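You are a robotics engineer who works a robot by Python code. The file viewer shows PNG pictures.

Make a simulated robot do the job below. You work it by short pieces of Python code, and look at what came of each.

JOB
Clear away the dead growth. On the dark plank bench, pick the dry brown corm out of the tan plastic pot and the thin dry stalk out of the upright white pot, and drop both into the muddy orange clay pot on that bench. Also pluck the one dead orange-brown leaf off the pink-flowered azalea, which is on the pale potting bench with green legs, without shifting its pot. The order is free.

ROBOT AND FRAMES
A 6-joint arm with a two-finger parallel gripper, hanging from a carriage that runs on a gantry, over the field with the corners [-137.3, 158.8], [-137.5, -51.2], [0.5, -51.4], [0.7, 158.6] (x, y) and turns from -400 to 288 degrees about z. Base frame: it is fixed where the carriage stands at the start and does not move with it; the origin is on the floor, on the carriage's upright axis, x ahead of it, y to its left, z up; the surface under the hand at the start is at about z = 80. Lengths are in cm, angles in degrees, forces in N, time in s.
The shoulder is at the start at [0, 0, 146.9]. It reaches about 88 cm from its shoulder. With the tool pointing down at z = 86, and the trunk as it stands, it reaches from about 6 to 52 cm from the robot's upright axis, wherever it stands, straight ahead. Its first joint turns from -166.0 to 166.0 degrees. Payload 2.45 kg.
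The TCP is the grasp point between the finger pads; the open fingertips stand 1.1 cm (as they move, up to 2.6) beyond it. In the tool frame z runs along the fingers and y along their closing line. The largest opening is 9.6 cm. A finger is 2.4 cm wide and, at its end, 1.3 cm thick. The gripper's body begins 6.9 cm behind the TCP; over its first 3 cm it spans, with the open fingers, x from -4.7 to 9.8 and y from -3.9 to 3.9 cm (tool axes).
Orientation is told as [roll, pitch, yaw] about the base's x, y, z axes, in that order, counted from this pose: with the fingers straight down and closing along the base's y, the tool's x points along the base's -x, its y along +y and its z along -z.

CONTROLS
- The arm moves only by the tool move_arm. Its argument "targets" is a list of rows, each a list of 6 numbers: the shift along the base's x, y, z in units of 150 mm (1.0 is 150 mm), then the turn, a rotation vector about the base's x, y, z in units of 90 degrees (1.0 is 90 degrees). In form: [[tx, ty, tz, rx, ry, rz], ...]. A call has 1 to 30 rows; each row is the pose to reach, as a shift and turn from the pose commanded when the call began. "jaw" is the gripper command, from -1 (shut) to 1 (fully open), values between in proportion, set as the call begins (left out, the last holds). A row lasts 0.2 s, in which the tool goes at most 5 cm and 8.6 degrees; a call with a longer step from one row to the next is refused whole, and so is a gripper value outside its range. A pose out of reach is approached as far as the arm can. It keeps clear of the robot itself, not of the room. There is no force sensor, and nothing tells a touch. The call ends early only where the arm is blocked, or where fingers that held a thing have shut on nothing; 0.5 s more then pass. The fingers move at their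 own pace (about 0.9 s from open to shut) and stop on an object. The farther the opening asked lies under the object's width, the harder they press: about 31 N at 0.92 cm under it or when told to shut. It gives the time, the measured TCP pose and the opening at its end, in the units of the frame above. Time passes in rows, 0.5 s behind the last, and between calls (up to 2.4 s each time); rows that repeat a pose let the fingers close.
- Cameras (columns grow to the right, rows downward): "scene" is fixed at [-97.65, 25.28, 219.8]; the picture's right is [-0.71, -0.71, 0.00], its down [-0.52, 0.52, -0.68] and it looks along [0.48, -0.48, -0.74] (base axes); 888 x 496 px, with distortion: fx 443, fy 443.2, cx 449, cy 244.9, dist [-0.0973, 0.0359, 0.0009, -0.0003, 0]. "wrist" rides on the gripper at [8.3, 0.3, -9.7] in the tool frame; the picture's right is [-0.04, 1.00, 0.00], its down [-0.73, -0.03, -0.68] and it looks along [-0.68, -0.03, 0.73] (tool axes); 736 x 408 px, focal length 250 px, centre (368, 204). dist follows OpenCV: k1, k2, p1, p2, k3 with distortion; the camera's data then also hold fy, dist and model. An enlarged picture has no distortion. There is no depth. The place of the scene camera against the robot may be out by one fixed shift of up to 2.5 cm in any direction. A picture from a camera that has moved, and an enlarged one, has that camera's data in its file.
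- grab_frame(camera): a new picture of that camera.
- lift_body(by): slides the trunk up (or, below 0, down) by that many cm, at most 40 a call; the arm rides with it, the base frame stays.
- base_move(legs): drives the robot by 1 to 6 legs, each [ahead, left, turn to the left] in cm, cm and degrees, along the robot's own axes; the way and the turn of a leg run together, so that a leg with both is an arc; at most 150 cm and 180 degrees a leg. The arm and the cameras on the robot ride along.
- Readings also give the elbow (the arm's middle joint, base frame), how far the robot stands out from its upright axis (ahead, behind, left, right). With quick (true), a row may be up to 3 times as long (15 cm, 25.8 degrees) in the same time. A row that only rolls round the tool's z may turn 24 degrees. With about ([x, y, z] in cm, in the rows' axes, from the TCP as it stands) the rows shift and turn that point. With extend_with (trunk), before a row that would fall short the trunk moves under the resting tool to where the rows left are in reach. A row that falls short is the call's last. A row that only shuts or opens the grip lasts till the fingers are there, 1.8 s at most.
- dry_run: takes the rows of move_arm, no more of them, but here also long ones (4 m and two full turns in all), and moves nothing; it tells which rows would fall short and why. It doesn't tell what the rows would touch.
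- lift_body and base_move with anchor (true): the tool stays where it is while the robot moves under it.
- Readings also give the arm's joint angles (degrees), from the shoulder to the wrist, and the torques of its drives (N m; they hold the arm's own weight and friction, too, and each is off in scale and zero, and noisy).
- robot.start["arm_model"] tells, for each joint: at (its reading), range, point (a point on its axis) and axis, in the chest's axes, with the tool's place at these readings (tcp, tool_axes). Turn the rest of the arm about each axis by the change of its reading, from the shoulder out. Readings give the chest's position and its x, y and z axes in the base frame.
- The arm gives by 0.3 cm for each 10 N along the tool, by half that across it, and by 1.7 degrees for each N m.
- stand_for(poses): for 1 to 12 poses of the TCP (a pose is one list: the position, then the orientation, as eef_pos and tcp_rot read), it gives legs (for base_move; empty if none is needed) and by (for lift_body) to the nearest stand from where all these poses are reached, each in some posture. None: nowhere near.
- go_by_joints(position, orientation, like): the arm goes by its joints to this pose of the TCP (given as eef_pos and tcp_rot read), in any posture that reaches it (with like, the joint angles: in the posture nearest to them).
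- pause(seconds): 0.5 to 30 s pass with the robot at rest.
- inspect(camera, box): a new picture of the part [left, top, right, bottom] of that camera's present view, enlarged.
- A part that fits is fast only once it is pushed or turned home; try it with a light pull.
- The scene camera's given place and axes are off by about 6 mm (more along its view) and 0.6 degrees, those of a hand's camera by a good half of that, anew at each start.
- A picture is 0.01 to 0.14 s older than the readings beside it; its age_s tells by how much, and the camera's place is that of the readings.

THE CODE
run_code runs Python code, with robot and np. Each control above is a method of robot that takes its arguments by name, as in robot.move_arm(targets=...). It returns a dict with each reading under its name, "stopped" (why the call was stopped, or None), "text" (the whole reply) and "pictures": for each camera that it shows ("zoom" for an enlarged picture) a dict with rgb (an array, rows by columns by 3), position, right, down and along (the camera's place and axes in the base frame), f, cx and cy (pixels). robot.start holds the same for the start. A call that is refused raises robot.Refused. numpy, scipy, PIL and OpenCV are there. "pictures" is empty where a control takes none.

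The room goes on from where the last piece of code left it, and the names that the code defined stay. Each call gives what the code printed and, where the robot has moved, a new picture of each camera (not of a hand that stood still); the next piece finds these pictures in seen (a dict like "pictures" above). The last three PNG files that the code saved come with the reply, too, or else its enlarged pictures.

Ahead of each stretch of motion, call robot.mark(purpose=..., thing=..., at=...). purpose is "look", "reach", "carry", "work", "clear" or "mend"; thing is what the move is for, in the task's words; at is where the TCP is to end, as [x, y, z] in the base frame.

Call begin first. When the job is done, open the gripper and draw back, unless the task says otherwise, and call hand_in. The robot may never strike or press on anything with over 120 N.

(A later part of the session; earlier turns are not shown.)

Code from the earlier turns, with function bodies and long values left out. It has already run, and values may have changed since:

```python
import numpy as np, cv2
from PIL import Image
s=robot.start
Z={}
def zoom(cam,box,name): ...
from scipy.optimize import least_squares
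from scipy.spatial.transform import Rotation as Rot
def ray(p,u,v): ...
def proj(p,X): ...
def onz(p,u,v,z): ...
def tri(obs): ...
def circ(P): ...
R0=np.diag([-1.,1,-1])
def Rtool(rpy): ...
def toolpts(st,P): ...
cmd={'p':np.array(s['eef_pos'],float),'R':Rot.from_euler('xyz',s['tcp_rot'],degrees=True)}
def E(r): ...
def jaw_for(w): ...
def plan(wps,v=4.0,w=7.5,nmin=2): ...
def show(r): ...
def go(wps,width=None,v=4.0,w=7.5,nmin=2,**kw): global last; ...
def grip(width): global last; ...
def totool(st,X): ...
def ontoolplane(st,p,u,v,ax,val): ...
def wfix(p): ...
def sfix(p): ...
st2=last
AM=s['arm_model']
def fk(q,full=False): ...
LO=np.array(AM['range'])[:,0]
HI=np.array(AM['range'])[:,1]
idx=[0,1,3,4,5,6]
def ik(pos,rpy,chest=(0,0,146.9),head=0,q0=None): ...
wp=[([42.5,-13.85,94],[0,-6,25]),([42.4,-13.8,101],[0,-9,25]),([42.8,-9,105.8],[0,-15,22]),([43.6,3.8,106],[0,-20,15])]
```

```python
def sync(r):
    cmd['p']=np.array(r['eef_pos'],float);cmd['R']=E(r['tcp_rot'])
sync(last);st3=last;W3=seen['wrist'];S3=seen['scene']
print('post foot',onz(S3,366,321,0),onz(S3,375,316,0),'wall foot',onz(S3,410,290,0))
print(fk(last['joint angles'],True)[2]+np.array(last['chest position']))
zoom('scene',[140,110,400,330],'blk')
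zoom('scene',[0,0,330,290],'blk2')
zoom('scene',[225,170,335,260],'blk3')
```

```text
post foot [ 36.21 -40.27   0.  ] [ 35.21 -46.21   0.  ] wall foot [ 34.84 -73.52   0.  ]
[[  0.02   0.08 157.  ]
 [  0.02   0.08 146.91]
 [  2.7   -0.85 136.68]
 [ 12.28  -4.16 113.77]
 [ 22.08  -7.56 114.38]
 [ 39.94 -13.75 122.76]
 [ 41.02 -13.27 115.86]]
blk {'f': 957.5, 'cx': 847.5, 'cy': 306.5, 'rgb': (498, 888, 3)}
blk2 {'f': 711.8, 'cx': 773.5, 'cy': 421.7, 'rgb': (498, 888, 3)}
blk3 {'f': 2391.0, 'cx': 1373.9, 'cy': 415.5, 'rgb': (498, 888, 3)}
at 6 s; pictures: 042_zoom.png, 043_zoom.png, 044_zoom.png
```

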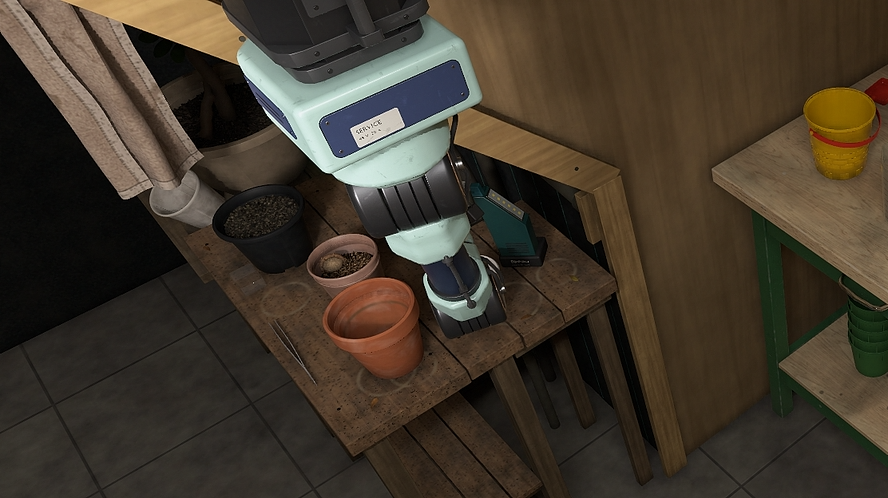

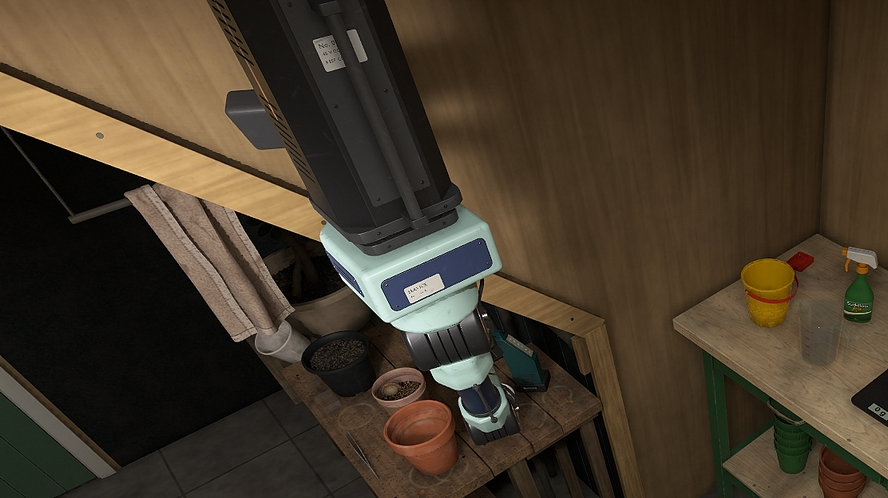

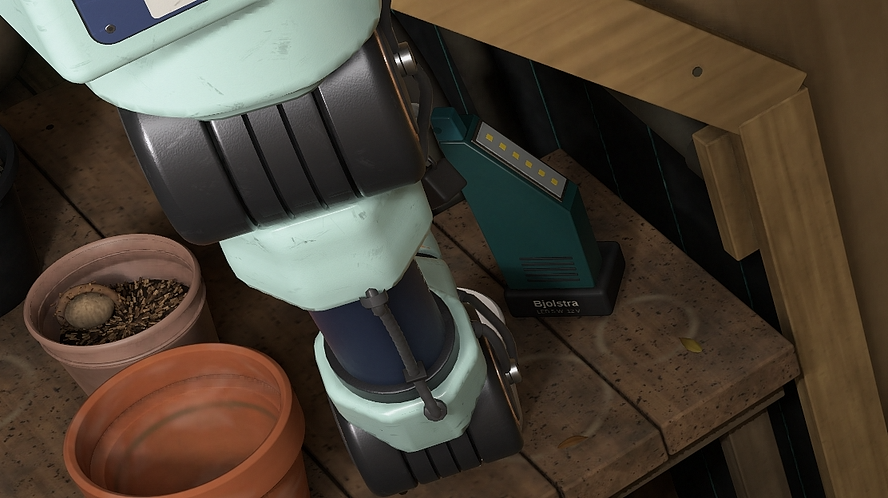

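```python
def onx(p,u,v,x):
    o,d=ray(p,u,v);return o+d*(x-o[0])/d[0]
print('post foot',onz(Z['blk'],667,476,0),onz(Z['blk'],686,467,0),onz(Z['blk'],658,455,0),'wall',onz(Z['blk'],690,452,0),onz(Z['blk'],765,400,0))
for x in (33,35):
    print('x',x)
    for p,u,v in [('blk3',738,135),('blk3',600,86),('blk3',395,10),('blk2',320,241),('blk2',240,211),('blk2',130,172),('blk2',0,125)]:
        print('  lower',onx(sfix(Z[p]),u,v,x))
    for p,u,v in [('blk3',805,74),('blk3',630,0),('blk2',305,195),('blk2',0,71)]:
        print('  upper',onx(sfix(Z[p]),u,v,x))
print('bench corners',[onz(sfix(Z['blk']),u,v,80) for u,v in[(350,452),(617,283),(187,233)]])
zoom('wrist',[0,130,300,408],'w3l')
zoom('wrist',[440,130,736,408],'w3r')
```

```text
post foot [ 35.18 -39.44   0.  ] [ 33.81 -44.81   0.  ] [ 42.24 -41.84   0.  ] wall [ 36.83 -48.61   0.  ] [ 35.53 -74.86   0.  ]
x 33
  lower [ 33.   -38.75 101.44]
  lower [ 33.   -29.51 111.62]
  lower [ 33.   -17.91 124.69]
  lower [ 33.     4.7  150.14]
  lower [ 33.    12.88 159.44]
  lower [ 33.    22.21 169.59]
  lower [ 33.    30.91 179.21]
  upper [ 33.   -45.34 103.49]
  upper [ 33.   -33.42 117.01]
  upper [ 33.     3.34 158.34]
  upper [ 33.    27.29 184.73]
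x 35
  lower [ 35.   -39.72  99.63]
  lower [ 35.   -30.34 109.96]
  lower [ 35.   -18.56 123.23]
  lower [ 35.     4.39 149.07]
  lower [ 35.    12.7  158.52]
  lower [ 35.    22.18 168.82]
  lower [ 35.    31.01 178.58]
  upper [ 35.   -46.41 101.71]
  upper [ 35.   -34.31 115.43]
  upper [ 35.     3.01 157.4 ]
  upper [ 35.    27.34 184.19]
bench corners [array([29.8 , 19.22, 80.  ]), array([ 30.39, -37.76,  80.  ]), array([107.41,  18.19,  80.  ])]
w3l {'f': 367.4, 'cx': 540.1, 'cy': 108.6, 'rgb': (408, 736, 3)}
w3r {'f': 367.4, 'cx': 195.9, 'cy': 108.6, 'rgb': (408, 736, 3)}
at 6 s; pictures: 045_zoom.png, 046_zoom.png
```

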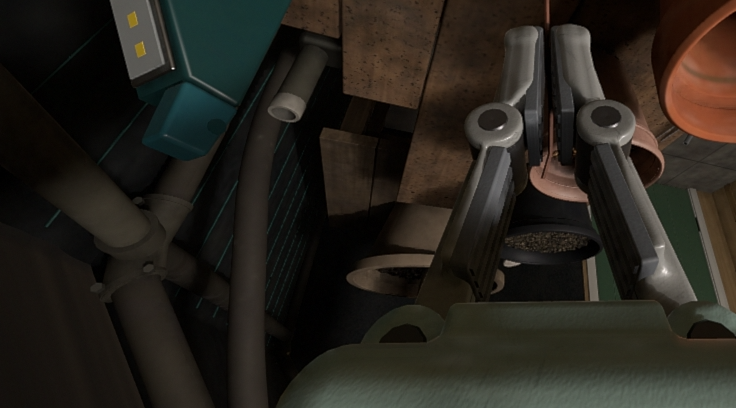

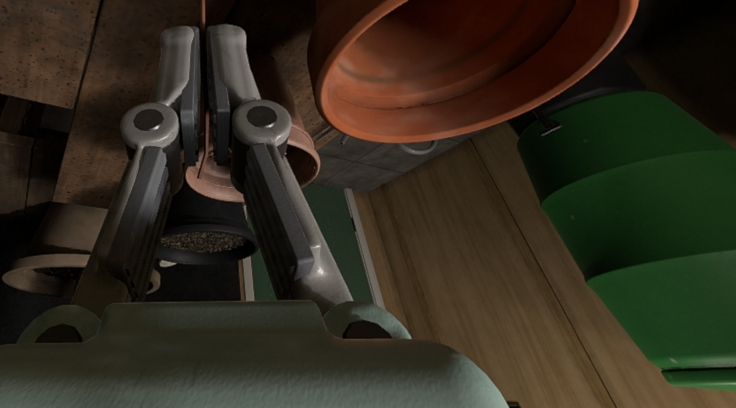

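```python
def beam_clear(X): X=np.atleast_2d(X);return (144.3+1.12*X[:,1]-X[:,2])/np.hypot(1,1.12)
print('towel',[onx(sfix(Z['blk2']),u,v,x) for x in(38,45) for u,v in[(232,341),(293,313),(125,193),(236,212)]])
foot=totool(st2,[38.18,-16.45,80.7])[0];foot[1]=0;print(foot,proj(wfix(W3),toolpts(st3,foot)))
wp=[([43.4,-8.5,101.8],[0,-10,22]),([43.5,-3.0,105.3],[0,-15,18]),([43.6,3.8,106],[0,-20,15])]
rows,pp,rr=plan(wp,v=2.5)
for p,R in zip(pp,rr):
    M=R.as_matrix()@R0;w=p-22.16*M[:,2];f=p+M@foot
    print(p,'wrist',w,beam_clear(w),'foot',f,np.hypot(f[0]-43,f[1]-3.7).round(1))
print(robot.dry_run(targets=rows)['text'])
```

```text
towel [array([ 38.  ,  24.51, 136.46]), array([ 38.  ,  13.87, 136.7 ]), array([ 38.  ,  24.25, 165.14]), array([ 38.  ,  13.02, 157.19]), array([ 45.  ,  24.51, 132.15]), array([ 45.  ,  13.32, 132.4 ]), array([ 45.  ,  24.24, 162.32]), array([ 45.  ,  12.42, 153.96])]
[6.05 0.   7.67] [[367.4   25.75]]
[ 43.34 -11.29 101.12] wrist [ 39.91 -12.84 122.96] [4.64] foot [ 39.08 -13.16  92.54] 17.3
[ 43.39  -9.17 101.6 ] wrist [ 39.85 -10.64 123.43] [5.97] foot [ 39.1  -10.94  93.  ] 15.2
[ 43.43  -6.79 102.78] wrist [ 39.29  -8.35 124.49] [6.97] foot [39.32 -8.36 94.05] 12.6
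[ 43.47  -4.58 104.57] wrist [ 38.55  -6.28 126.11] [7.43] foot [39.62 -5.92 95.69] 10.2
[ 43.51  -2.19 105.45] wrist [ 37.82  -3.99 126.79] [8.69] foot [39.93 -3.33 96.43] 7.7
[ 43.55   0.43 105.82] wrist [ 37.11  -1.45 126.94] [10.48] foot [40.25 -0.55 96.68] 5.1
[ 43.58   2.65 105.98] wrist [ 36.56   0.71 126.9 ] [12.12] foot [40.51  1.8  96.75] 3.1
[ 43.6   3.8 106. ] wrist [ 36.28   1.84 126.82] [13.01] foot [40.64  3.01 96.73] 2.5
every row is in reach
at 6 s; pictures: scene, wrist
```

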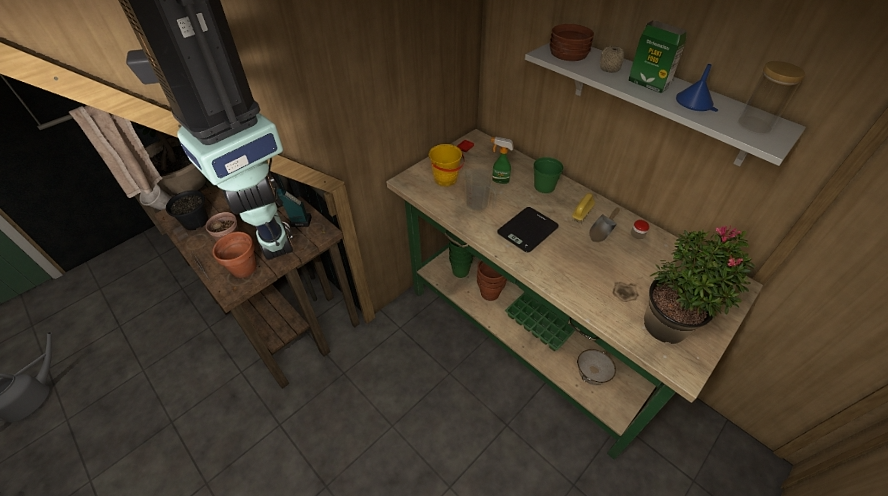

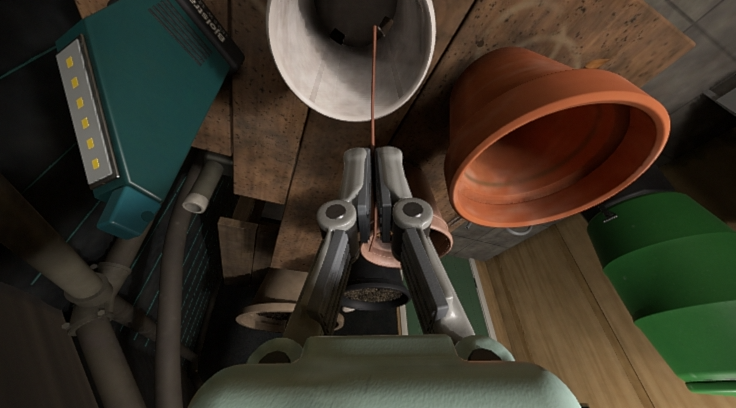

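```python
wp=[([43.4,-7.5,101.9],[0,-10,22]),([43.5,-2.2,105.2],[0,-15,18]),([43.8,3.6,106],[0,-20,15])]
robot.mark(purpose='carry',thing='thin dry stalk to the orange clay pot',at=[43.8,3.6,94])
r=go(wp,v=2.5)
st4=last
```

```text
8 rows
{'time_s': 8.5, 'eef_pos': [43.89, 3.72, 105.86], 'tcp_rot': [-0.4, -19.8, 14.9], 'gripper_width': 0.39, 'joint angles': [-2.9, 9.6, 0.0, 114.8, 3.9, -104.8, -10.2], 'joint torques': [0.36, 7.24, -1.62, 6.42, 0.22, 0.88, -0.04], 'robot x, y, heading': [-0.17, -0.09, 0.0], 'chest position': [0.03, 0.08, 146.91], 'stopped': None}
at 8 s; pictures: scene, wrist
```

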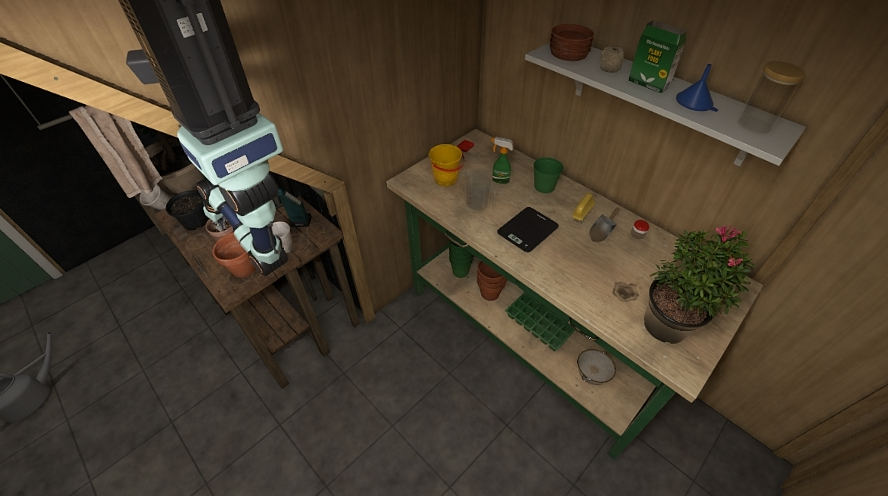

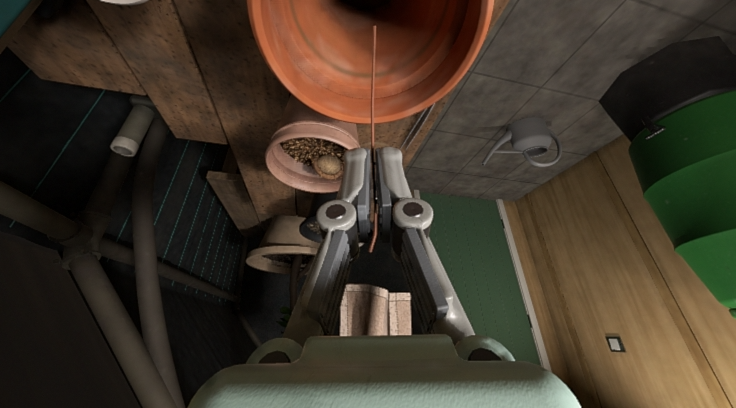

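```python
W4=seen['wrist']
print('towel',tri([(wfix(W4),411,293),(sfix(Z['blk2']),232,341)]),tri([(wfix(W4),343,287),(sfix(Z['blk2']),293,313)]))
for z in (94,94.5):print(np.array(circ(np.array([onz(wfix(W4),u,v,z) for u,v in [(247,0),(257,47),(287,90),(330,116),(370,123),(420,112),(462,81),(485,42),(495,0)]]))))
zoom('wrist',[260,115,370,195],'w4_corm')
```

```text
towel (array([ 90.94,  24.53, 103.85]), [0.03, 0.03]) (array([ 94.42,   9.22, 102.22]), [0.27, 0.27])
[42.79  3.69  8.04  0.1 ]
[42.52  3.62  7.82  0.1 ]
w4_corm {'f': 1276.8, 'cx': 638.3, 'cy': 453.9, 'rgb': (408, 736, 3)}
at 8 s; pictures: 051_zoom.png
```

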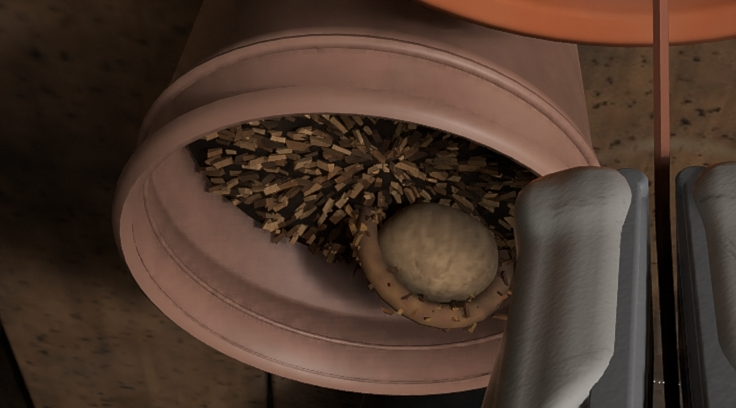

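```python
robot.mark(purpose='carry',thing='thin dry stalk into the orange clay pot',at=[43.9,3.7,93.9])
last=robot.lift_body(by=-12);show(last);sync(last)
if not last['stopped']:
    robot.mark(purpose='clear',thing='thin dry stalk',at=list(last['eef_pos']))
    grip(4.6)
st5=last
```

```text
{'time_s': 10.5, 'eef_pos': [43.85, 3.71, 93.84], 'tcp_rot': [-0.3, -19.8, 14.9], 'gripper_width': 0.39, 'joint angles': [-2.9, 9.5, 0.0, 114.8, 4.0, -104.9, -10.3], 'joint torques': [-0.24, 7.55, -2.09, 5.83, 0.23, 0.99, -0.01], 'robot x, y, heading': [-0.17, -0.09, 0.0], 'chest position': [0.02, -0.1, 134.9], 'stopped': None}
{'time_s': 11.5, 'eef_pos': [43.84, 3.71, 93.84], 'tcp_rot': [-0.3, -19.8, 14.9], 'gripper_width': 4.59, 'joint angles': [-2.9, 9.5, 0.0, 114.8, 4.0, -104.8, -10.3], 'joint torques': [-0.12, 8.05, -1.86, 6.39, 0.15, 0.88, 0.05], 'robot x, y, heading': [-0.17, -0.09, 0.0], 'chest position': [0.02, -0.1, 134.9], 'stopped': None}
at 12 s; pictures: scene, wrist
```

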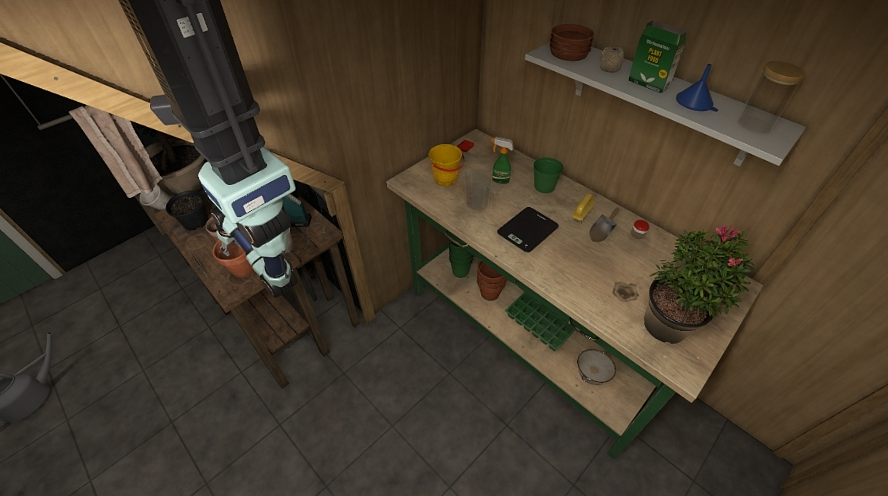

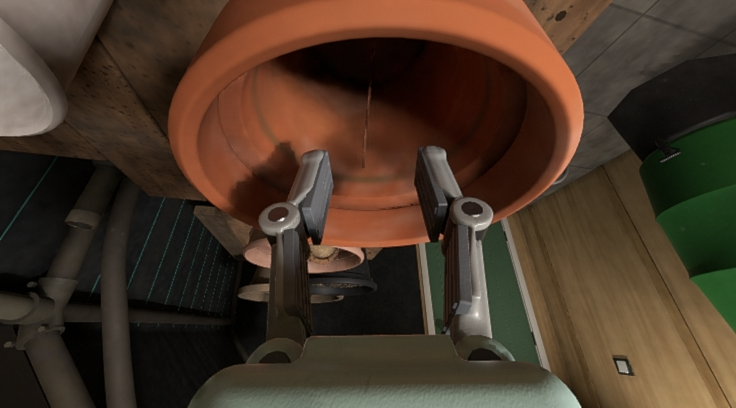

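```python
cA=sfix(Z['corm1']);cB=wfix(Z['w1_corm']);cC=wfix(Z['w4_corm'])
print(tri([(cA,427,264),(cB,395,200),(cC,438,253)]))
outl=[(cA,[(360,268),(372,240),(400,221),(440,216),(475,226),(494,250),(490,278),(460,303),(415,312),(378,300)]),
(cB,[(332,160),(345,139),(380,128),(420,140),(450,168),(461,205),(452,242),(430,264),(405,270),(370,248),(345,205)]),
(cC,[(379,237),(391,214),(425,203),(462,211),(489,236),(498,262),(488,288),(455,302),(415,293),(388,267)])]
def fit_ell(outl,x0):
    def f(x):
        c=x[:3];R=Rot.from_euler('z',x[6],degrees=True).as_matrix();A=np.diag(1/x[3:6])@R.T;res=[]
        for k,(p,pts) in enumerate(outl):
            for u,v in pts:
                o,d=ray(p,u,v);o2=A@(o+x[7+3*k:10+3*k]-c);d2=A@d;d2/=np.linalg.norm(d2)
                res.append((np.linalg.norm(np.cross(o2,d2))-1)*1.5)
        return np.r_[res,0.1*x[7:]]
    o=least_squares(f,np.r_[x0,np.zeros(3*len(outl))]);return o.x,np.std(o.fun)
print(fit_ell(outl,[64,2.6,90,1.8,1.3,1.3,45]))
arcC=np.array([(375,210),(366,232),(372,265),(395,295),(430,313),(465,316),(495,298),(510,268)],float)
arcB=np.array([(316,135),(320,175),(335,225),(365,272),(400,298),(430,292),(450,265),(461,235)],float)
arcA=np.array([(522,258),(500,228),(465,208),(420,204),(380,214),(355,240),(345,272),(355,298),(372,310)],float)
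def densify(a,n=20): return np.concatenate([np.linspace(p,q,n) for p,q in zip(a[:-1],a[1:])])
for u,v in arcC:
    b=min((tri([(cC,u,v),(cB,a,b)]) for a,b in densify(arcB)),key=lambda t:t[1][0]);print(b,proj(cA,b[0]))
rimC=[(114,220),(125,165),(170,115),(240,89),(330,85),(420,100),(500,130),(140,290),(210,350),(300,385),(400,397),(470,393)]
for z in (91.5,92,92.5):print(z,np.array(circ(np.array([onz(cC,u,v,z) for u,v in rimC]))),np.array(circ(np.array([onz(cA,u,v,z) for u,v in [(247,270),(270,200),(350,118),(460,68),(570,55),(670,80),(730,160),(715,225),(640,300),(540,352),(410,374),(310,360),(262,320)]]))))
print('soil centre',tri([(cA,533,305),(cC,387,168)]))
```

```text
(array([63.51,  2.23, 90.33]), [0.03, 0.22, 0.19])
(array([63.2 ,  2.25, 90.49,  1.72,  1.01,  1.48, 71.97, -0.03, -0.01,
       -0.02, -0.32,  0.04,  0.07,  0.35, -0.03, -0.05]), np.float64(0.03750941503668768))
(array([63.38,  0.33, 89.24]), [0.23, 0.23]) [[508.54 259.29]]
(array([63.38,  0.19, 89.76]), [0.01, 0.01]) [[506.21 243.8 ]]
(array([63.66,  0.45, 90.67]), [0.01, 0.01]) [[480.29 220.38]]
(array([64.36,  1.17, 91.14]), [0.0, 0.0]) [[437.9  208.69]]
(array([62.59,  2.14, 92.79]), [0.0, 0.0]) [[409.74 215.5 ]]
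(array([68.17,  3.46, 89.08]), [0.0, 0.0]) [[328.37 234.38]]
(array([70.67,  4.64, 86.53]), [0.0, 0.0]) [[286.1  274.52]]
(array([71.73,  5.23, 84.42]), [0.01, 0.01]) [[280.07 317.63]]
91.5 [62.7   0.61  7.    0.13] [62.76  0.26  6.4   0.08]
92 [61.99  0.62  6.83  0.13] [62.14  0.36  6.38  0.08]
92.5 [61.27  0.63  6.67  0.13] [61.52  0.45  6.35  0.08]
soil centre (array([61.59,  0.62, 88.85]), [0.01, 0.01])
at 12 s; pictures: none, as the robot has not moved
```

```python
wp=[([45.2,3.6,98.3],[0,-21,15]),([52,3,99.3],[0,-19,18]),([61.6,1.6,97.5],[0,-15,22])]
rows,pp,rr=plan(wp,v=3.5)
print(robot.dry_run(targets=rows)['text'])
print([ (beam_clear(p-22.16*(R.as_matrix()@R0)[:,2]).round(0)[0]) for p,R in zip(pp,rr)])
robot.mark(purpose='reach',thing='dry brown corm in the tan pot',at=[61.6,1.6,97.5])
r=go(wp,v=3.5,width=5.2);st6=last
```

```text
every row is in reach
[np.float64(20.0), np.float64(18.0), np.float64(17.0), np.float64(17.0), np.float64(16.0), np.float64(16.0), np.float64(16.0), np.float64(17.0)]
8 rows
{'time_s': 13.6, 'eef_pos': [61.67, 1.73, 97.52], 'tcp_rot': [0.4, -15.0, 21.9], 'gripper_width': 5.2, 'joint angles': [0.6, 42.8, 0.0, 68.4, 6.0, -97.4, -21.1], 'joint torques': [-0.29, 14.51, -1.42, 6.53, 0.17, 0.87, 0.1], 'robot x, y, heading': [-0.17, -0.09, 0.0], 'chest position': [0.01, -0.1, 134.9], 'stopped': None}
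at 14 s; pictures: scene, wrist
```

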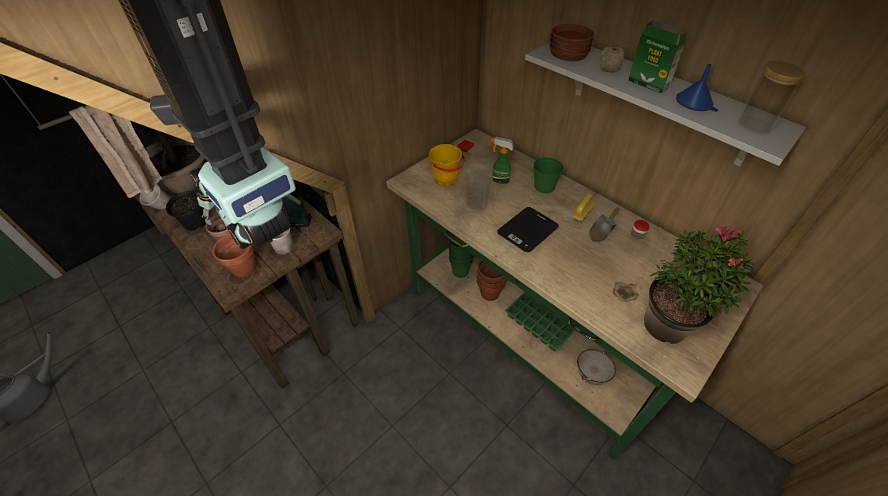

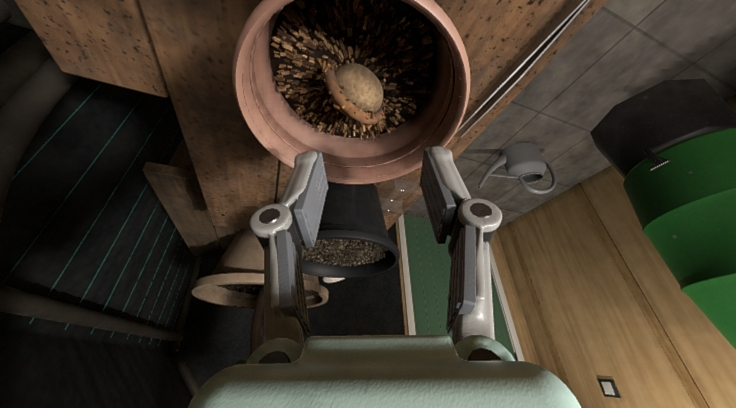

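```python
W6=seen['wrist']
zoom('wrist',[225,0,485,190],'w6_pot')
zoom('wrist',[300,50,410,135],'w6_corm')
```

```text
w6_pot {'f': 537.6, 'cx': 395.9, 'cy': 438.1, 'rgb': (408, 736, 3)}
w6_corm {'f': 1201.7, 'cx': 430.4, 'cy': 739.2, 'rgb': (408, 736, 3)}
at 14 s; pictures: 058_zoom.png, 059_zoom.png
```

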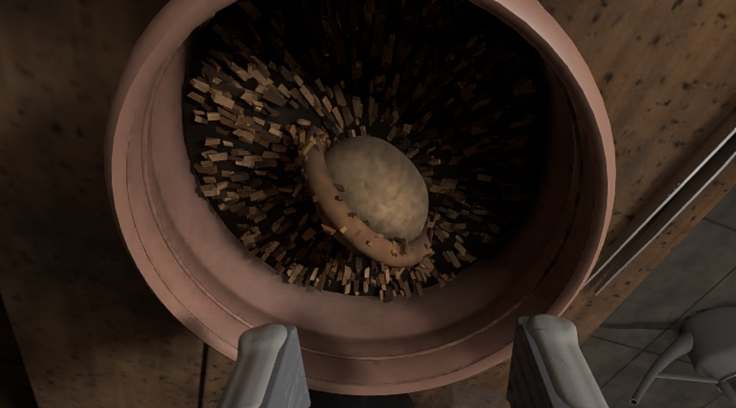

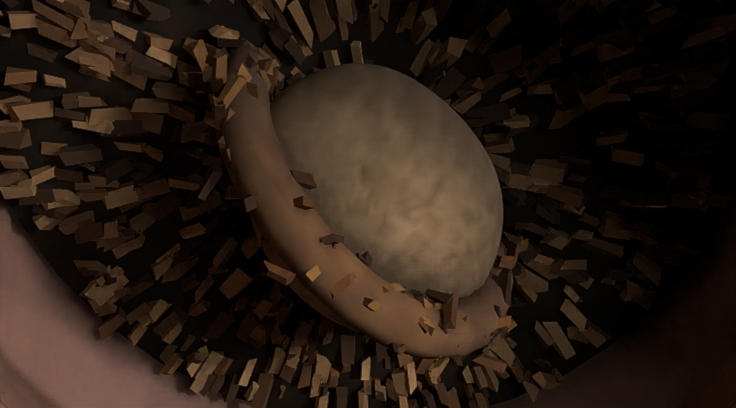

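```python
cD=wfix(Z['w6_corm'])
arcD=np.array([(245,65),(247,125),(270,190),(315,255),(370,305),(430,330),(475,322),(498,295)],float)
def fit_ring(obs,x0):
    th=np.linspace(0,2*np.pi,360)
    def ring(x):
        az,el=np.radians(x[3:5]);n=np.array([np.cos(el)*np.cos(az),np.cos(el)*np.sin(az),np.sin(el)]);a=np.array([-np.sin(az),np.cos(az),0]);b=np.cross(n,a)
        return x[:3]+x[5]*np.outer(np.cos(th),a)+x[6]*np.outer(np.sin(th),b)
    def f(x):
        P=ring(x);res=[]
        for k,(p,pts) in enumerate(obs):
            for u,v in pts:
                o,d=ray(p,u,v);res.append(np.linalg.norm(np.cross(P-o-x[7+3*k:10+3*k],d),axis=1).min())
        return np.r_[res,0.3*x[7:],0.1*(x[5]-x[6])]
    o=least_squares(f,np.r_[x0,np.zeros(3*len(obs))]);return o.x,np.sqrt(np.mean(o.fun**2)),ring(o.x)
x,e,RING=fit_ring([(cA,arcA),(cB,arcB),(cC,arcC),(cD,arcD)],[64,2,90,160,30,2,2]);print(x,e)
outl2=outl+[(cD,[(272,105),(300,78),(355,63),(410,77),(460,115),(494,170),(503,220),(495,262),(470,293)])]
print(fit_ell(outl2,[64,2.6,90,1.8,1.3,1.3,70]))
rimD=[(104,160),(112,100),(135,45),(168,2),(540,2),(580,55),(607,120),(616,180),(603,245),(570,302),(480,372),(420,391),(360,396),(200,338),(140,272),(112,210)]
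for z in (91.7,92,92.3):print(z,np.array(circ(np.array([onz(wfix(Z['w6_pot']),u,v,z) for u,v in rimD]))))
for z in (88,88.5,89):print(z,np.array(circ(np.array([onz(wfix(Z['w6_pot']),u,v,z) for u,v in [(183,90),(186,150),(215,215),(260,262),(330,293),(400,297),(470,268),(520,215),(548,150)]]))))
```

```text
[ 59.76   0.97  93.41 157.27   6.14   2.15   1.66  -0.08  -1.65   0.07
  -0.31   1.29   0.83  -0.03  -1.16   0.57   0.43   1.52  -1.48] 0.25793201456632897
(array([61.91,  1.74, 90.93,  1.7 ,  1.06,  1.42, 69.08, -0.29, -0.66,
       -0.41, -0.9 ,  0.01,  0.1 , -0.2 , -0.51, -0.15,  1.39,  1.17,
        0.46]), np.float64(0.048583420366983585))
91.7 [61.73  0.57  6.92  0.05]
92 [61.5   0.5   6.76  0.05]
92.3 [61.27  0.44  6.6   0.05]
88 [61.36  0.45  5.67  0.04]
88.5 [61.07  0.36  5.5   0.04]
89 [60.79  0.28  5.33  0.04]
at 14 s; pictures: none, as the robot has not moved
```

```python
print({k:v for k,v in Z['w6_pot'].items() if k!='rgb'})
print({k:v for k,v in W6.items() if k!='rgb'})
print(proj(wfix(Z['w6_pot']),[[61.59,0.62,88.85],[63.5,2.2,90.3]]))
print(onz(cD,385,180,90.3))
zoom('scene',[206,216,230,234],'corm2')
z=zoom('wrist',[225,0,485,190],'w6_pot2')
Image.fromarray((255*(z['rgb']/255.)**0.55).astype(np.uint8)).resize((1472,816)).save('a.png')
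Image.fromarray(Z['corm2']['rgb']).save('b.png')
```

```text
{'position': array([ 51.7 ,  -1.98, 104.71]), 'right': array([-0.34,  0.94,  0.01]), 'down': array([0.51, 0.17, 0.84]), 'along': array([ 0.79,  0.29, -0.54]), 'f': 537.6, 'cx': 395.9, 'cy': 438.1, 'age_s': 0.086}
{'position': array([ 51.7 ,  -1.98, 104.71]), 'right': array([-0.34,  0.94,  0.01]), 'down': array([0.51, 0.17, 0.84]), 'along': array([ 0.79,  0.29, -0.54]), 'f': 250.4, 'cx': 368.0, 'cy': 204.0, 'age_s': 0.086}
[[370.14 189.  ]
 [397.01 277.77]]
[60.61  0.49 90.3 ]
corm2 {'f': 6535.3, 'cx': 3938.4, 'cy': 551.9, 'rgb': (498, 888, 3)}
w6_pot2 {'f': 537.6, 'cx': 395.9, 'cy': 438.1, 'rgb': (408, 736, 3)}
at 14 s; pictures: a.png, b.png
```

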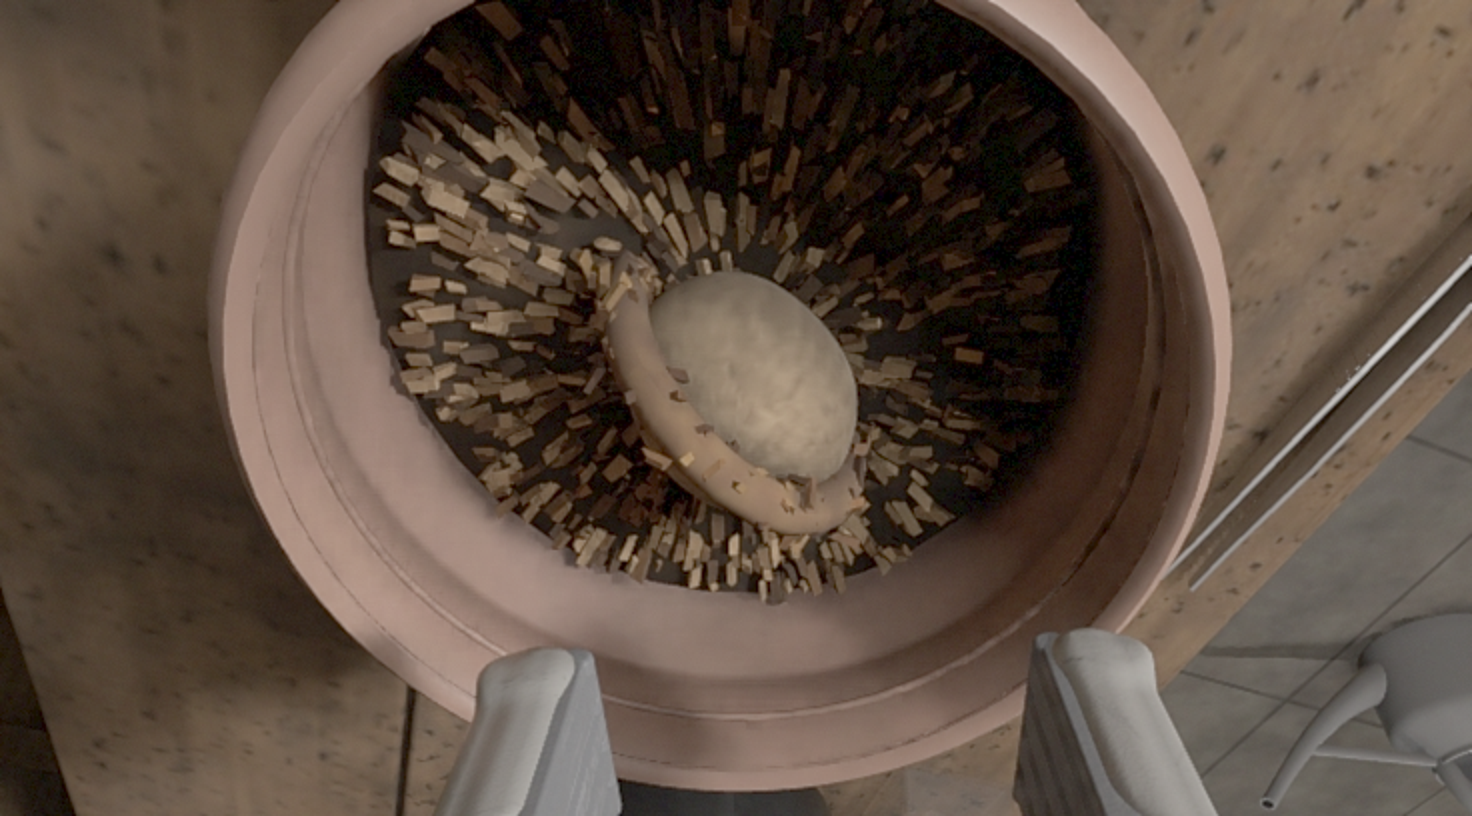

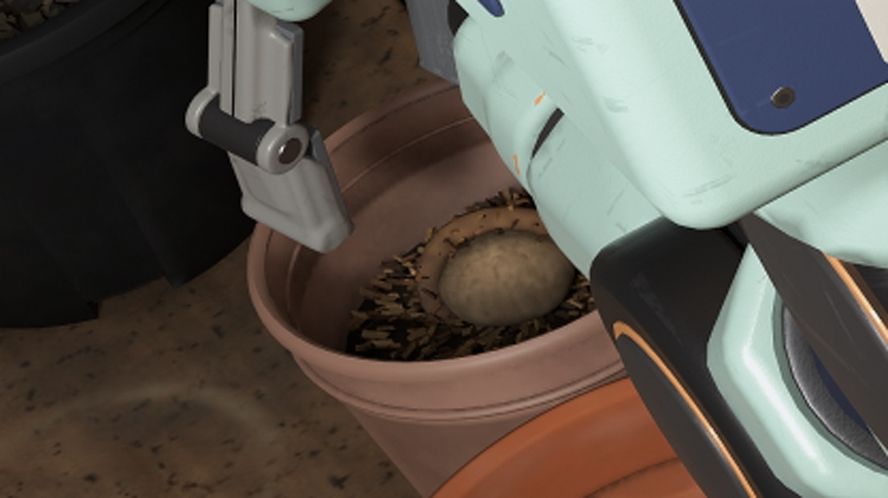

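```python
cE=sfix(Z['corm2'])
new,res=tri([(cD,383,183),(cE,507,276)]);print(new,res)
old=np.array([63.6,2.25,90.25])
def sh(p,d):
    q=dict(p);q['position']=p['position']+d;return q
d0=new-old
arcE=np.array([(540,222),(500,218),(465,226),(438,250),(428,282),(436,308)],float)
x,e,RING=fit_ring([(sh(cA,d0),arcA),(sh(cB,d0),arcB),(sh(cC,d0),arcC),(cD,arcD),(cE,arcE)],[61.5,.4,89.5,160,20,2,2]);print(x,e)
print(RING[::30])
print(fit_ell([(sh(p,d0),o) for p,o in outl]+[outl2[3],(cE,[(440,285),(452,255),(480,235),(520,229),(553,238),(574,268),(565,295),(535,317),(495,324),(460,313)])],[61,.6,90,1.8,1.3,1.3,70]))
```

```text
[60.7   0.7  90.64] [0.34, 0.34]
[ 60.72   0.65  90.36 163.56   4.7    2.13   2.28   0.02   0.08   0.02
  -0.05   0.11  -0.25   0.12  -0.1    0.1    0.02   0.13   0.21  -0.11
  -0.22  -0.09] 0.050542079742083745
[[60.12 -1.4  90.36]
 [60.29 -1.15 91.5 ]
 [60.58 -0.41 92.34]
 [60.9   0.61 92.64]
 [61.18  1.64 92.33]
 [61.33  2.4  91.49]
 [61.32  2.7  90.34]
 [61.15  2.44 89.21]
 [60.86  1.7  88.38]
 [60.53  0.68 88.09]
 [60.26 -0.35 88.41]
 [60.11 -1.11 89.26]]
(array([60.34,  0.72, 90.88,  1.7 ,  1.06,  1.46, 71.22,  0.05,  0.  ,
       -0.05, -0.21,  0.09,  0.03,  0.54, -0.01, -0.16, -0.1 ,  0.19,
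        0.27, -0.27, -0.27, -0.09]), np.float64(0.033985675853927234))
at 14 s; pictures: none, as the robot has not moved
```

```python
Rc=Rot.from_euler('y',-6,degrees=True)*Rot.from_euler('z',72,degrees=True)
wp=[([60.6,0.6,95.0],Rc)]
print(robot.dry_run(targets=plan(wp+[([60.9,0.6,91.6],Rc)])[0])['text'],ik([60.9,0.6,91.6],Rc,(0,0,134.9)))
robot.mark(purpose='reach',thing='dry brown corm in the tan pot',at=[60.9,0.6,91.7])
r=go(wp);st7=last
zoom('wrist',[260,30,490,220],'w7')
```

```text
every row is in reach (array([ -0.6,  45.9,   0. ,  52.3,  -0.1, -92.2, -71.4]), 0.0, True)
8 rows
{'time_s': 15.6, 'eef_pos': [60.5, 0.63, 94.93], 'tcp_rot': [-5.4, -2.1, 72.4], 'gripper_width': 5.2, 'joint angles': [-0.4, 46.0, 0.0, 58.5, 0.4, -98.7, -71.6], 'joint torques': [0.37, 15.0, -1.54, 6.77, 0.19, 0.39, 0.09], 'robot x, y, heading': [-0.17, -0.09, 0.0], 'chest position': [0.02, -0.1, 134.9], 'stopped': None}
w7 {'f': 537.6, 'cx': 353.0, 'cy': 373.6, 'rgb': (408, 736, 3)}
at 16 s; pictures: scene, wrist, 064_zoom.png
```

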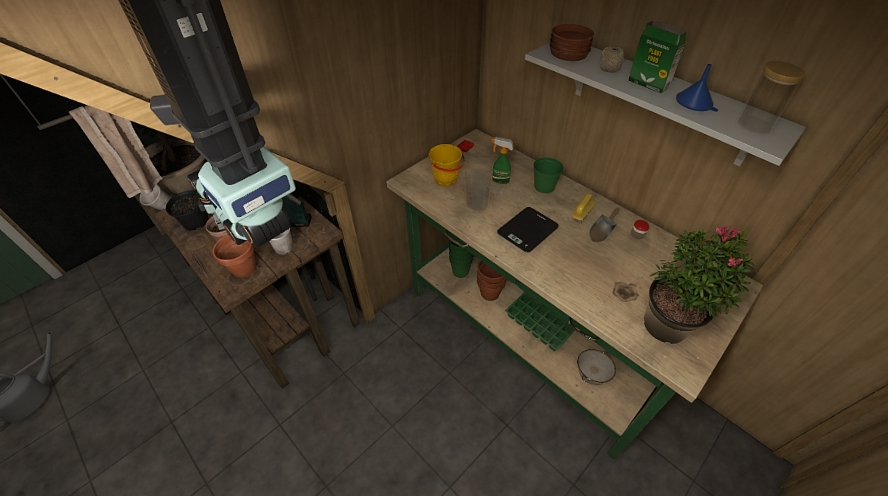

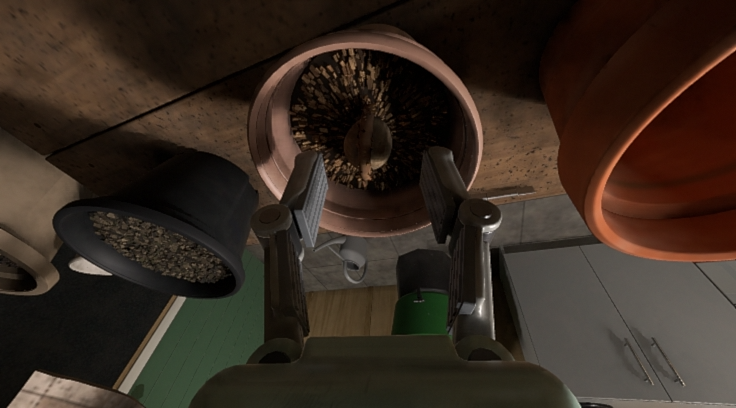

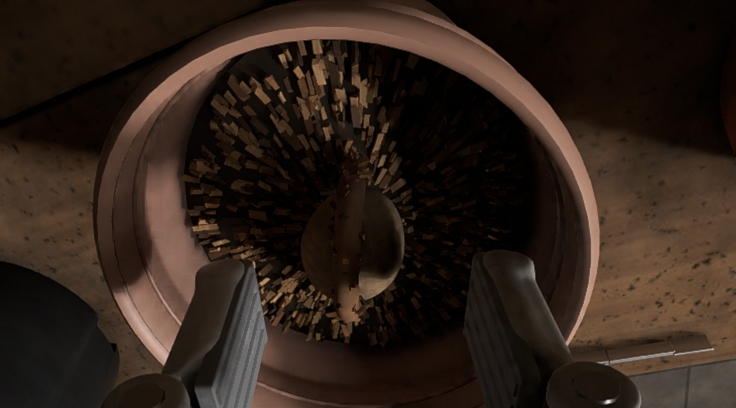

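```python
cF=wfix(Z['w7'])
X,res=tri([(cF,353,243),(cD,372,200)]);print(X,res,totool(st7,X))
print(tri([(cF,353,243),(cE,500,268)]),onz(cF,353,243,90.2))
print(proj(cF,toolpts(st7,[[0,0,4.7]])))
```

```text
[61.39  0.6  89.73] [0.11, 0.11] [[-0.05 -0.37  5.26]]
(array([61.52,  0.69, 90.3 ]), [0.31, 0.31]) [61.34  0.44 90.2 ]
[[366.69 247.05]]
at 16 s; pictures: none, as the robot has not moved
```

```python
robot.mark(purpose='reach',thing='dry brown corm in the tan pot',at=[61.25,0.55,91.55])
r=go([([61.25,0.55,91.55],Rc)],v=1.3)
zoom('wrist',[260,70,490,260],'w8')
if not r['stopped']:
    grip(1.6);st8=last
    zoom('wrist',[260,70,490,260],'w8b')
```

```text
4 rows
{'time_s': 16.8, 'eef_pos': [61.17, 0.59, 91.37], 'tcp_rot': [-5.4, -2.2, 72.1], 'gripper_width': 5.2, 'joint angles': [-0.5, 46.7, 0.0, 50.5, 0.4, -91.4, -71.5], 'joint torques': [0.12, 15.41, -1.55, 6.04, 0.11, 0.52, 0.01], 'robot x, y, heading': [-0.17, -0.09, 0.0], 'chest position': [0.02, -0.1, 134.9], 'stopped': None}
w8 {'f': 537.6, 'cx': 353.0, 'cy': 287.7, 'rgb': (408, 736, 3)}
{'time_s': 17.6, 'eef_pos': [61.16, 0.6, 91.42], 'tcp_rot': [-5.3, -2.1, 72.2], 'gripper_width': 4.11, 'joint angles': [-0.4, 46.8, 0.0, 50.5, 0.4, -91.6, -71.5], 'joint torques': [-0.37, 14.4, -2.02, 6.58, -0.04, 0.77, -0.07], 'robot x, y, heading': [-0.17, -0.09, 0.0], 'chest position': [0.02, -0.1, 134.9], 'stopped': None}
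w8b {'f': 537.6, 'cx': 353.0, 'cy': 287.7, 'rgb': (408, 736, 3)}
at 18 s; pictures: scene, wrist, 067_zoom.png, 069_zoom.png
```

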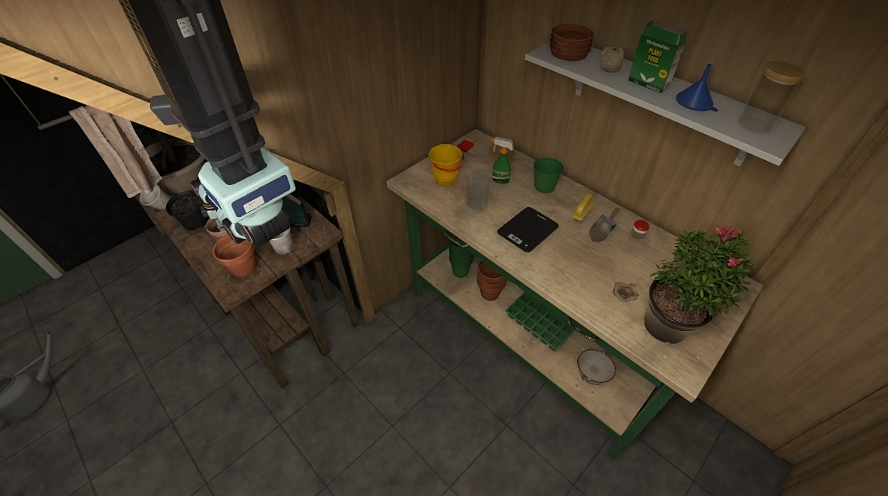

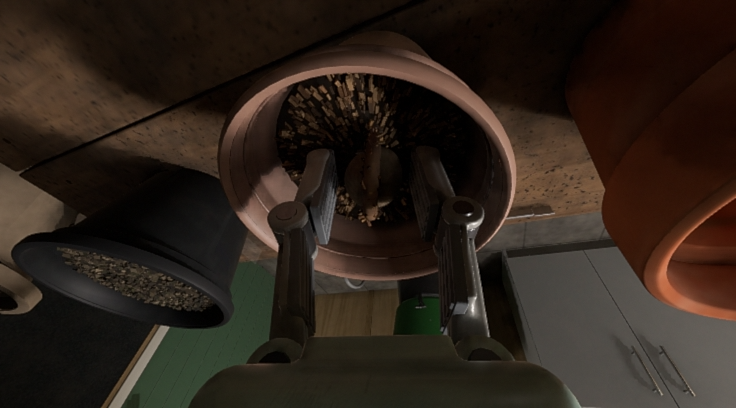

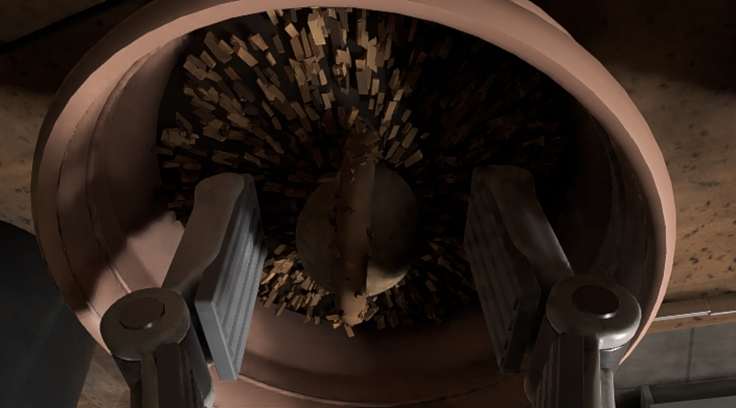

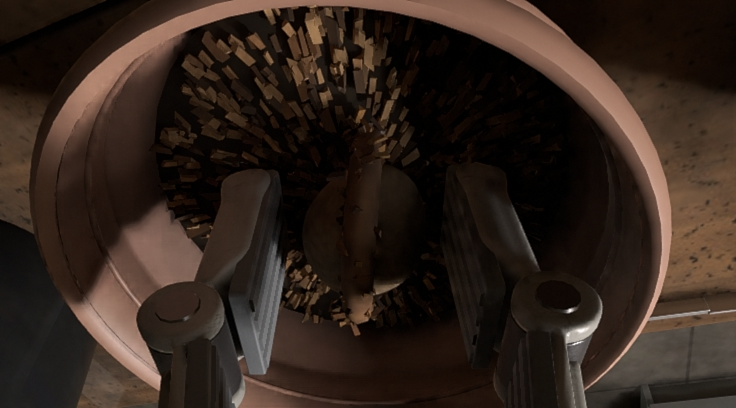

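```python
def RYZ(p,y): return Rot.from_euler('y',p,degrees=True)*Rot.from_euler('z',y,degrees=True)
wp=[([60.8,0.6,96],RYZ(-7,72)),([58.5,1.0,100],RYZ(-11,64))]
print(robot.dry_run(targets=plan(wp)[0])['text'])
for p,R in [([50,2.5,100.3],RYZ(-20,40)),([44.5,3,99.3],RYZ(-23,22)),([43,3,96],RYZ(-19,15)),([42.8,3,92.3],RYZ(-15,15))]: print(ik(p,R,(0,0,134.9)))
robot.mark(purpose='carry',thing='dry brown corm to the orange clay pot',at=[42.8,3,92.3])
r=go(wp,v=2.5)
```

```text
every row is in reach
(array([  -3.4,   23.1,    0. ,  108.2,   -1.2, -111.4,  -37.3]), 0.0, True)
(array([  -4.8,   13. ,    0. ,  120.9,   -2. , -111. ,  -18.3]), 0.0, True)
(array([  -4.8,   10.3,    0. ,  118.5,   -1.7, -109.9,  -11. ]), 0.0, True)
(array([  -4.6,    9.6,    0. ,  112.5,   -1.3, -107.2,  -10.9]), 0.0, True)
4 rows
{'time_s': 18.9, 'eef_pos': [58.6, 1.12, 99.78], 'tcp_rot': [-9.7, -5.0, 64.8], 'gripper_width': 4.11, 'joint angles': [-1.1, 40.6, 0.0, 77.7, 0.1, -107.3, -63.2], 'joint torques': [0.08, 14.19, -1.86, 6.27, 0.19, 0.49, -0.05], 'robot x, y, heading': [-0.17, -0.09, 0.0], 'chest position': [0.03, -0.1, 134.9], 'stopped': None}
at 19 s; pictures: scene, wrist
```

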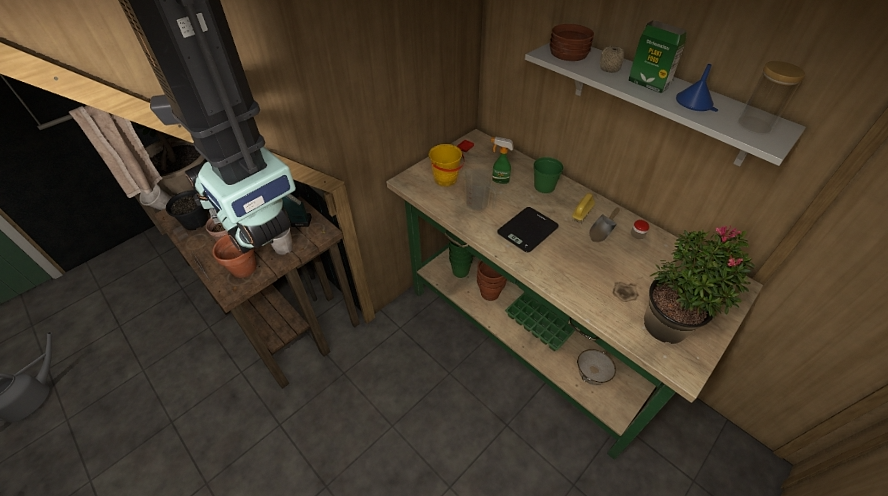

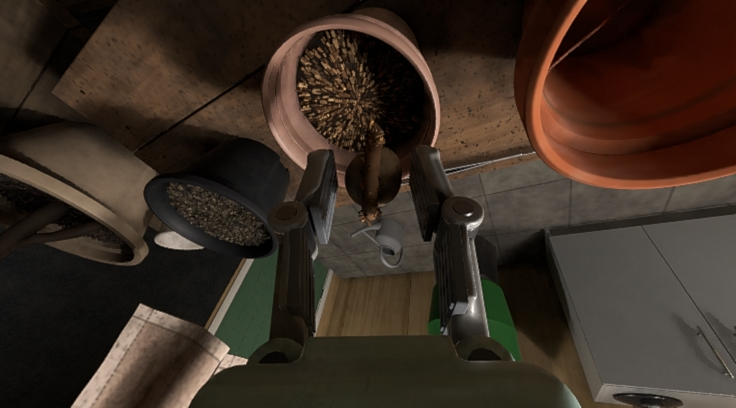

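```python
wp=[([51,2.3,100.4],RYZ(-19,42)),([44,3,99.3],RYZ(-23,22)),([42.5,3,96],RYZ(-19,15)),([42.3,3,92.4],RYZ(-15,15))]
print(robot.dry_run(targets=plan(wp,v=3)[0])['text'])
robot.mark(purpose='carry',thing='dry brown corm into the orange clay pot',at=[42.3,3,92.4])
r=go(wp,v=3)
if not r['stopped'] and np.linalg.norm(np.array(r['eef_pos'])-[42.3,3,92.4])<1:
    robot.mark(purpose='clear',thing='dry brown corm',at=[42.3,3,92.4])
    grip(5.6)
```

```text
every row is in reach
9 rows
{'time_s': 21.1, 'eef_pos': [42.33, 2.91, 92.45], 'tcp_rot': [-3.8, -15.0, 15.5], 'gripper_width': 4.11, 'joint angles': [-4.4, 8.8, 0.0, 113.9, -0.8, -107.3, -11.0], 'joint torques': [0.2, 8.09, -1.98, 6.87, 0.15, 0.92, -0.03], 'robot x, y, heading': [-0.17, -0.09, 0.0], 'chest position': [0.02, -0.1, 134.9], 'stopped': None}
{'time_s': 21.6, 'eef_pos': [42.33, 2.92, 92.49], 'tcp_rot': [-3.9, -14.5, 15.6], 'gripper_width': 5.58, 'joint angles': [-4.6, 9.0, 0.0, 113.7, -1.2, -107.7, -11.0], 'joint torques': [0.08, 7.1, -1.75, 6.23, 0.19, 0.91, 0.0], 'robot x, y, heading': [-0.17, -0.09, 0.0], 'chest position': [0.01, -0.1, 134.9], 'stopped': None}
at 22 s; pictures: scene, wrist
```

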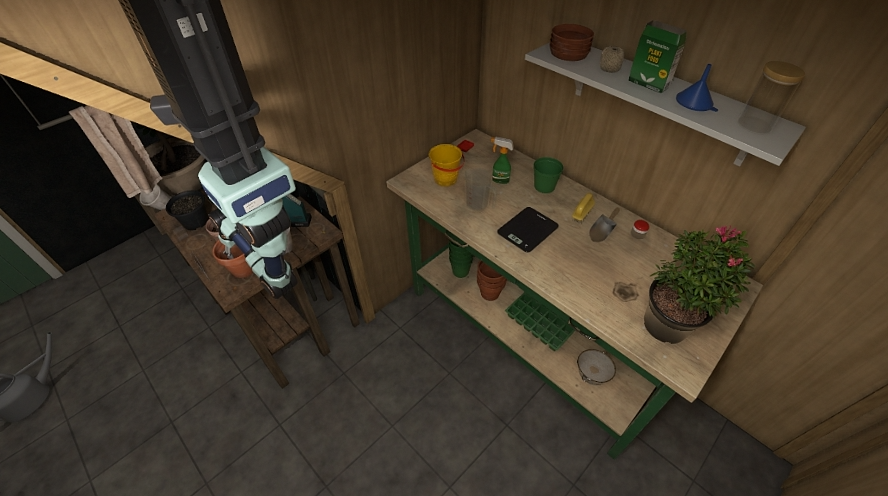

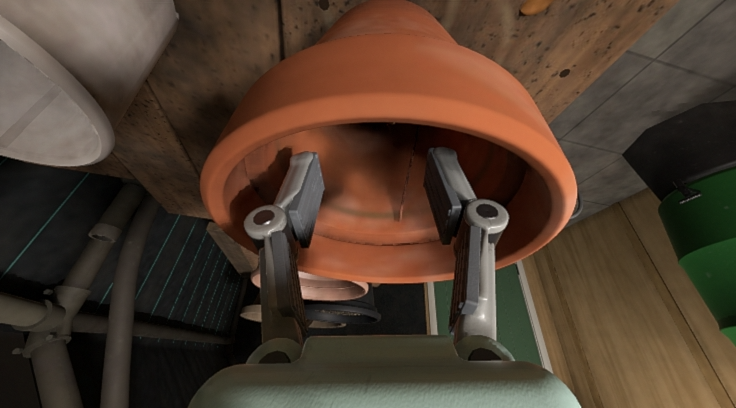

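```python
S=seen['scene']
zoom('scene',[560,200,800,470],'pb')
zoom('scene',[630,215,770,350],'az')
zoom('scene',[680,295,715,320],'leaf1')
```

```text
pb {'f': 769.6, 'cx': 51.4, 'cy': 82.6, 'rgb': (498, 888, 3)}
az {'f': 1558.9, 'cx': -473.2, 'cy': 110.8, 'rgb': (498, 888, 3)}
leaf1 {'f': 6535.3, 'cx': -3338.1, 'cy': -701.6, 'rgb': (498, 888, 3)}
at 23 s; pictures: 078_zoom.png, 079_zoom.png, 080_zoom.png
```

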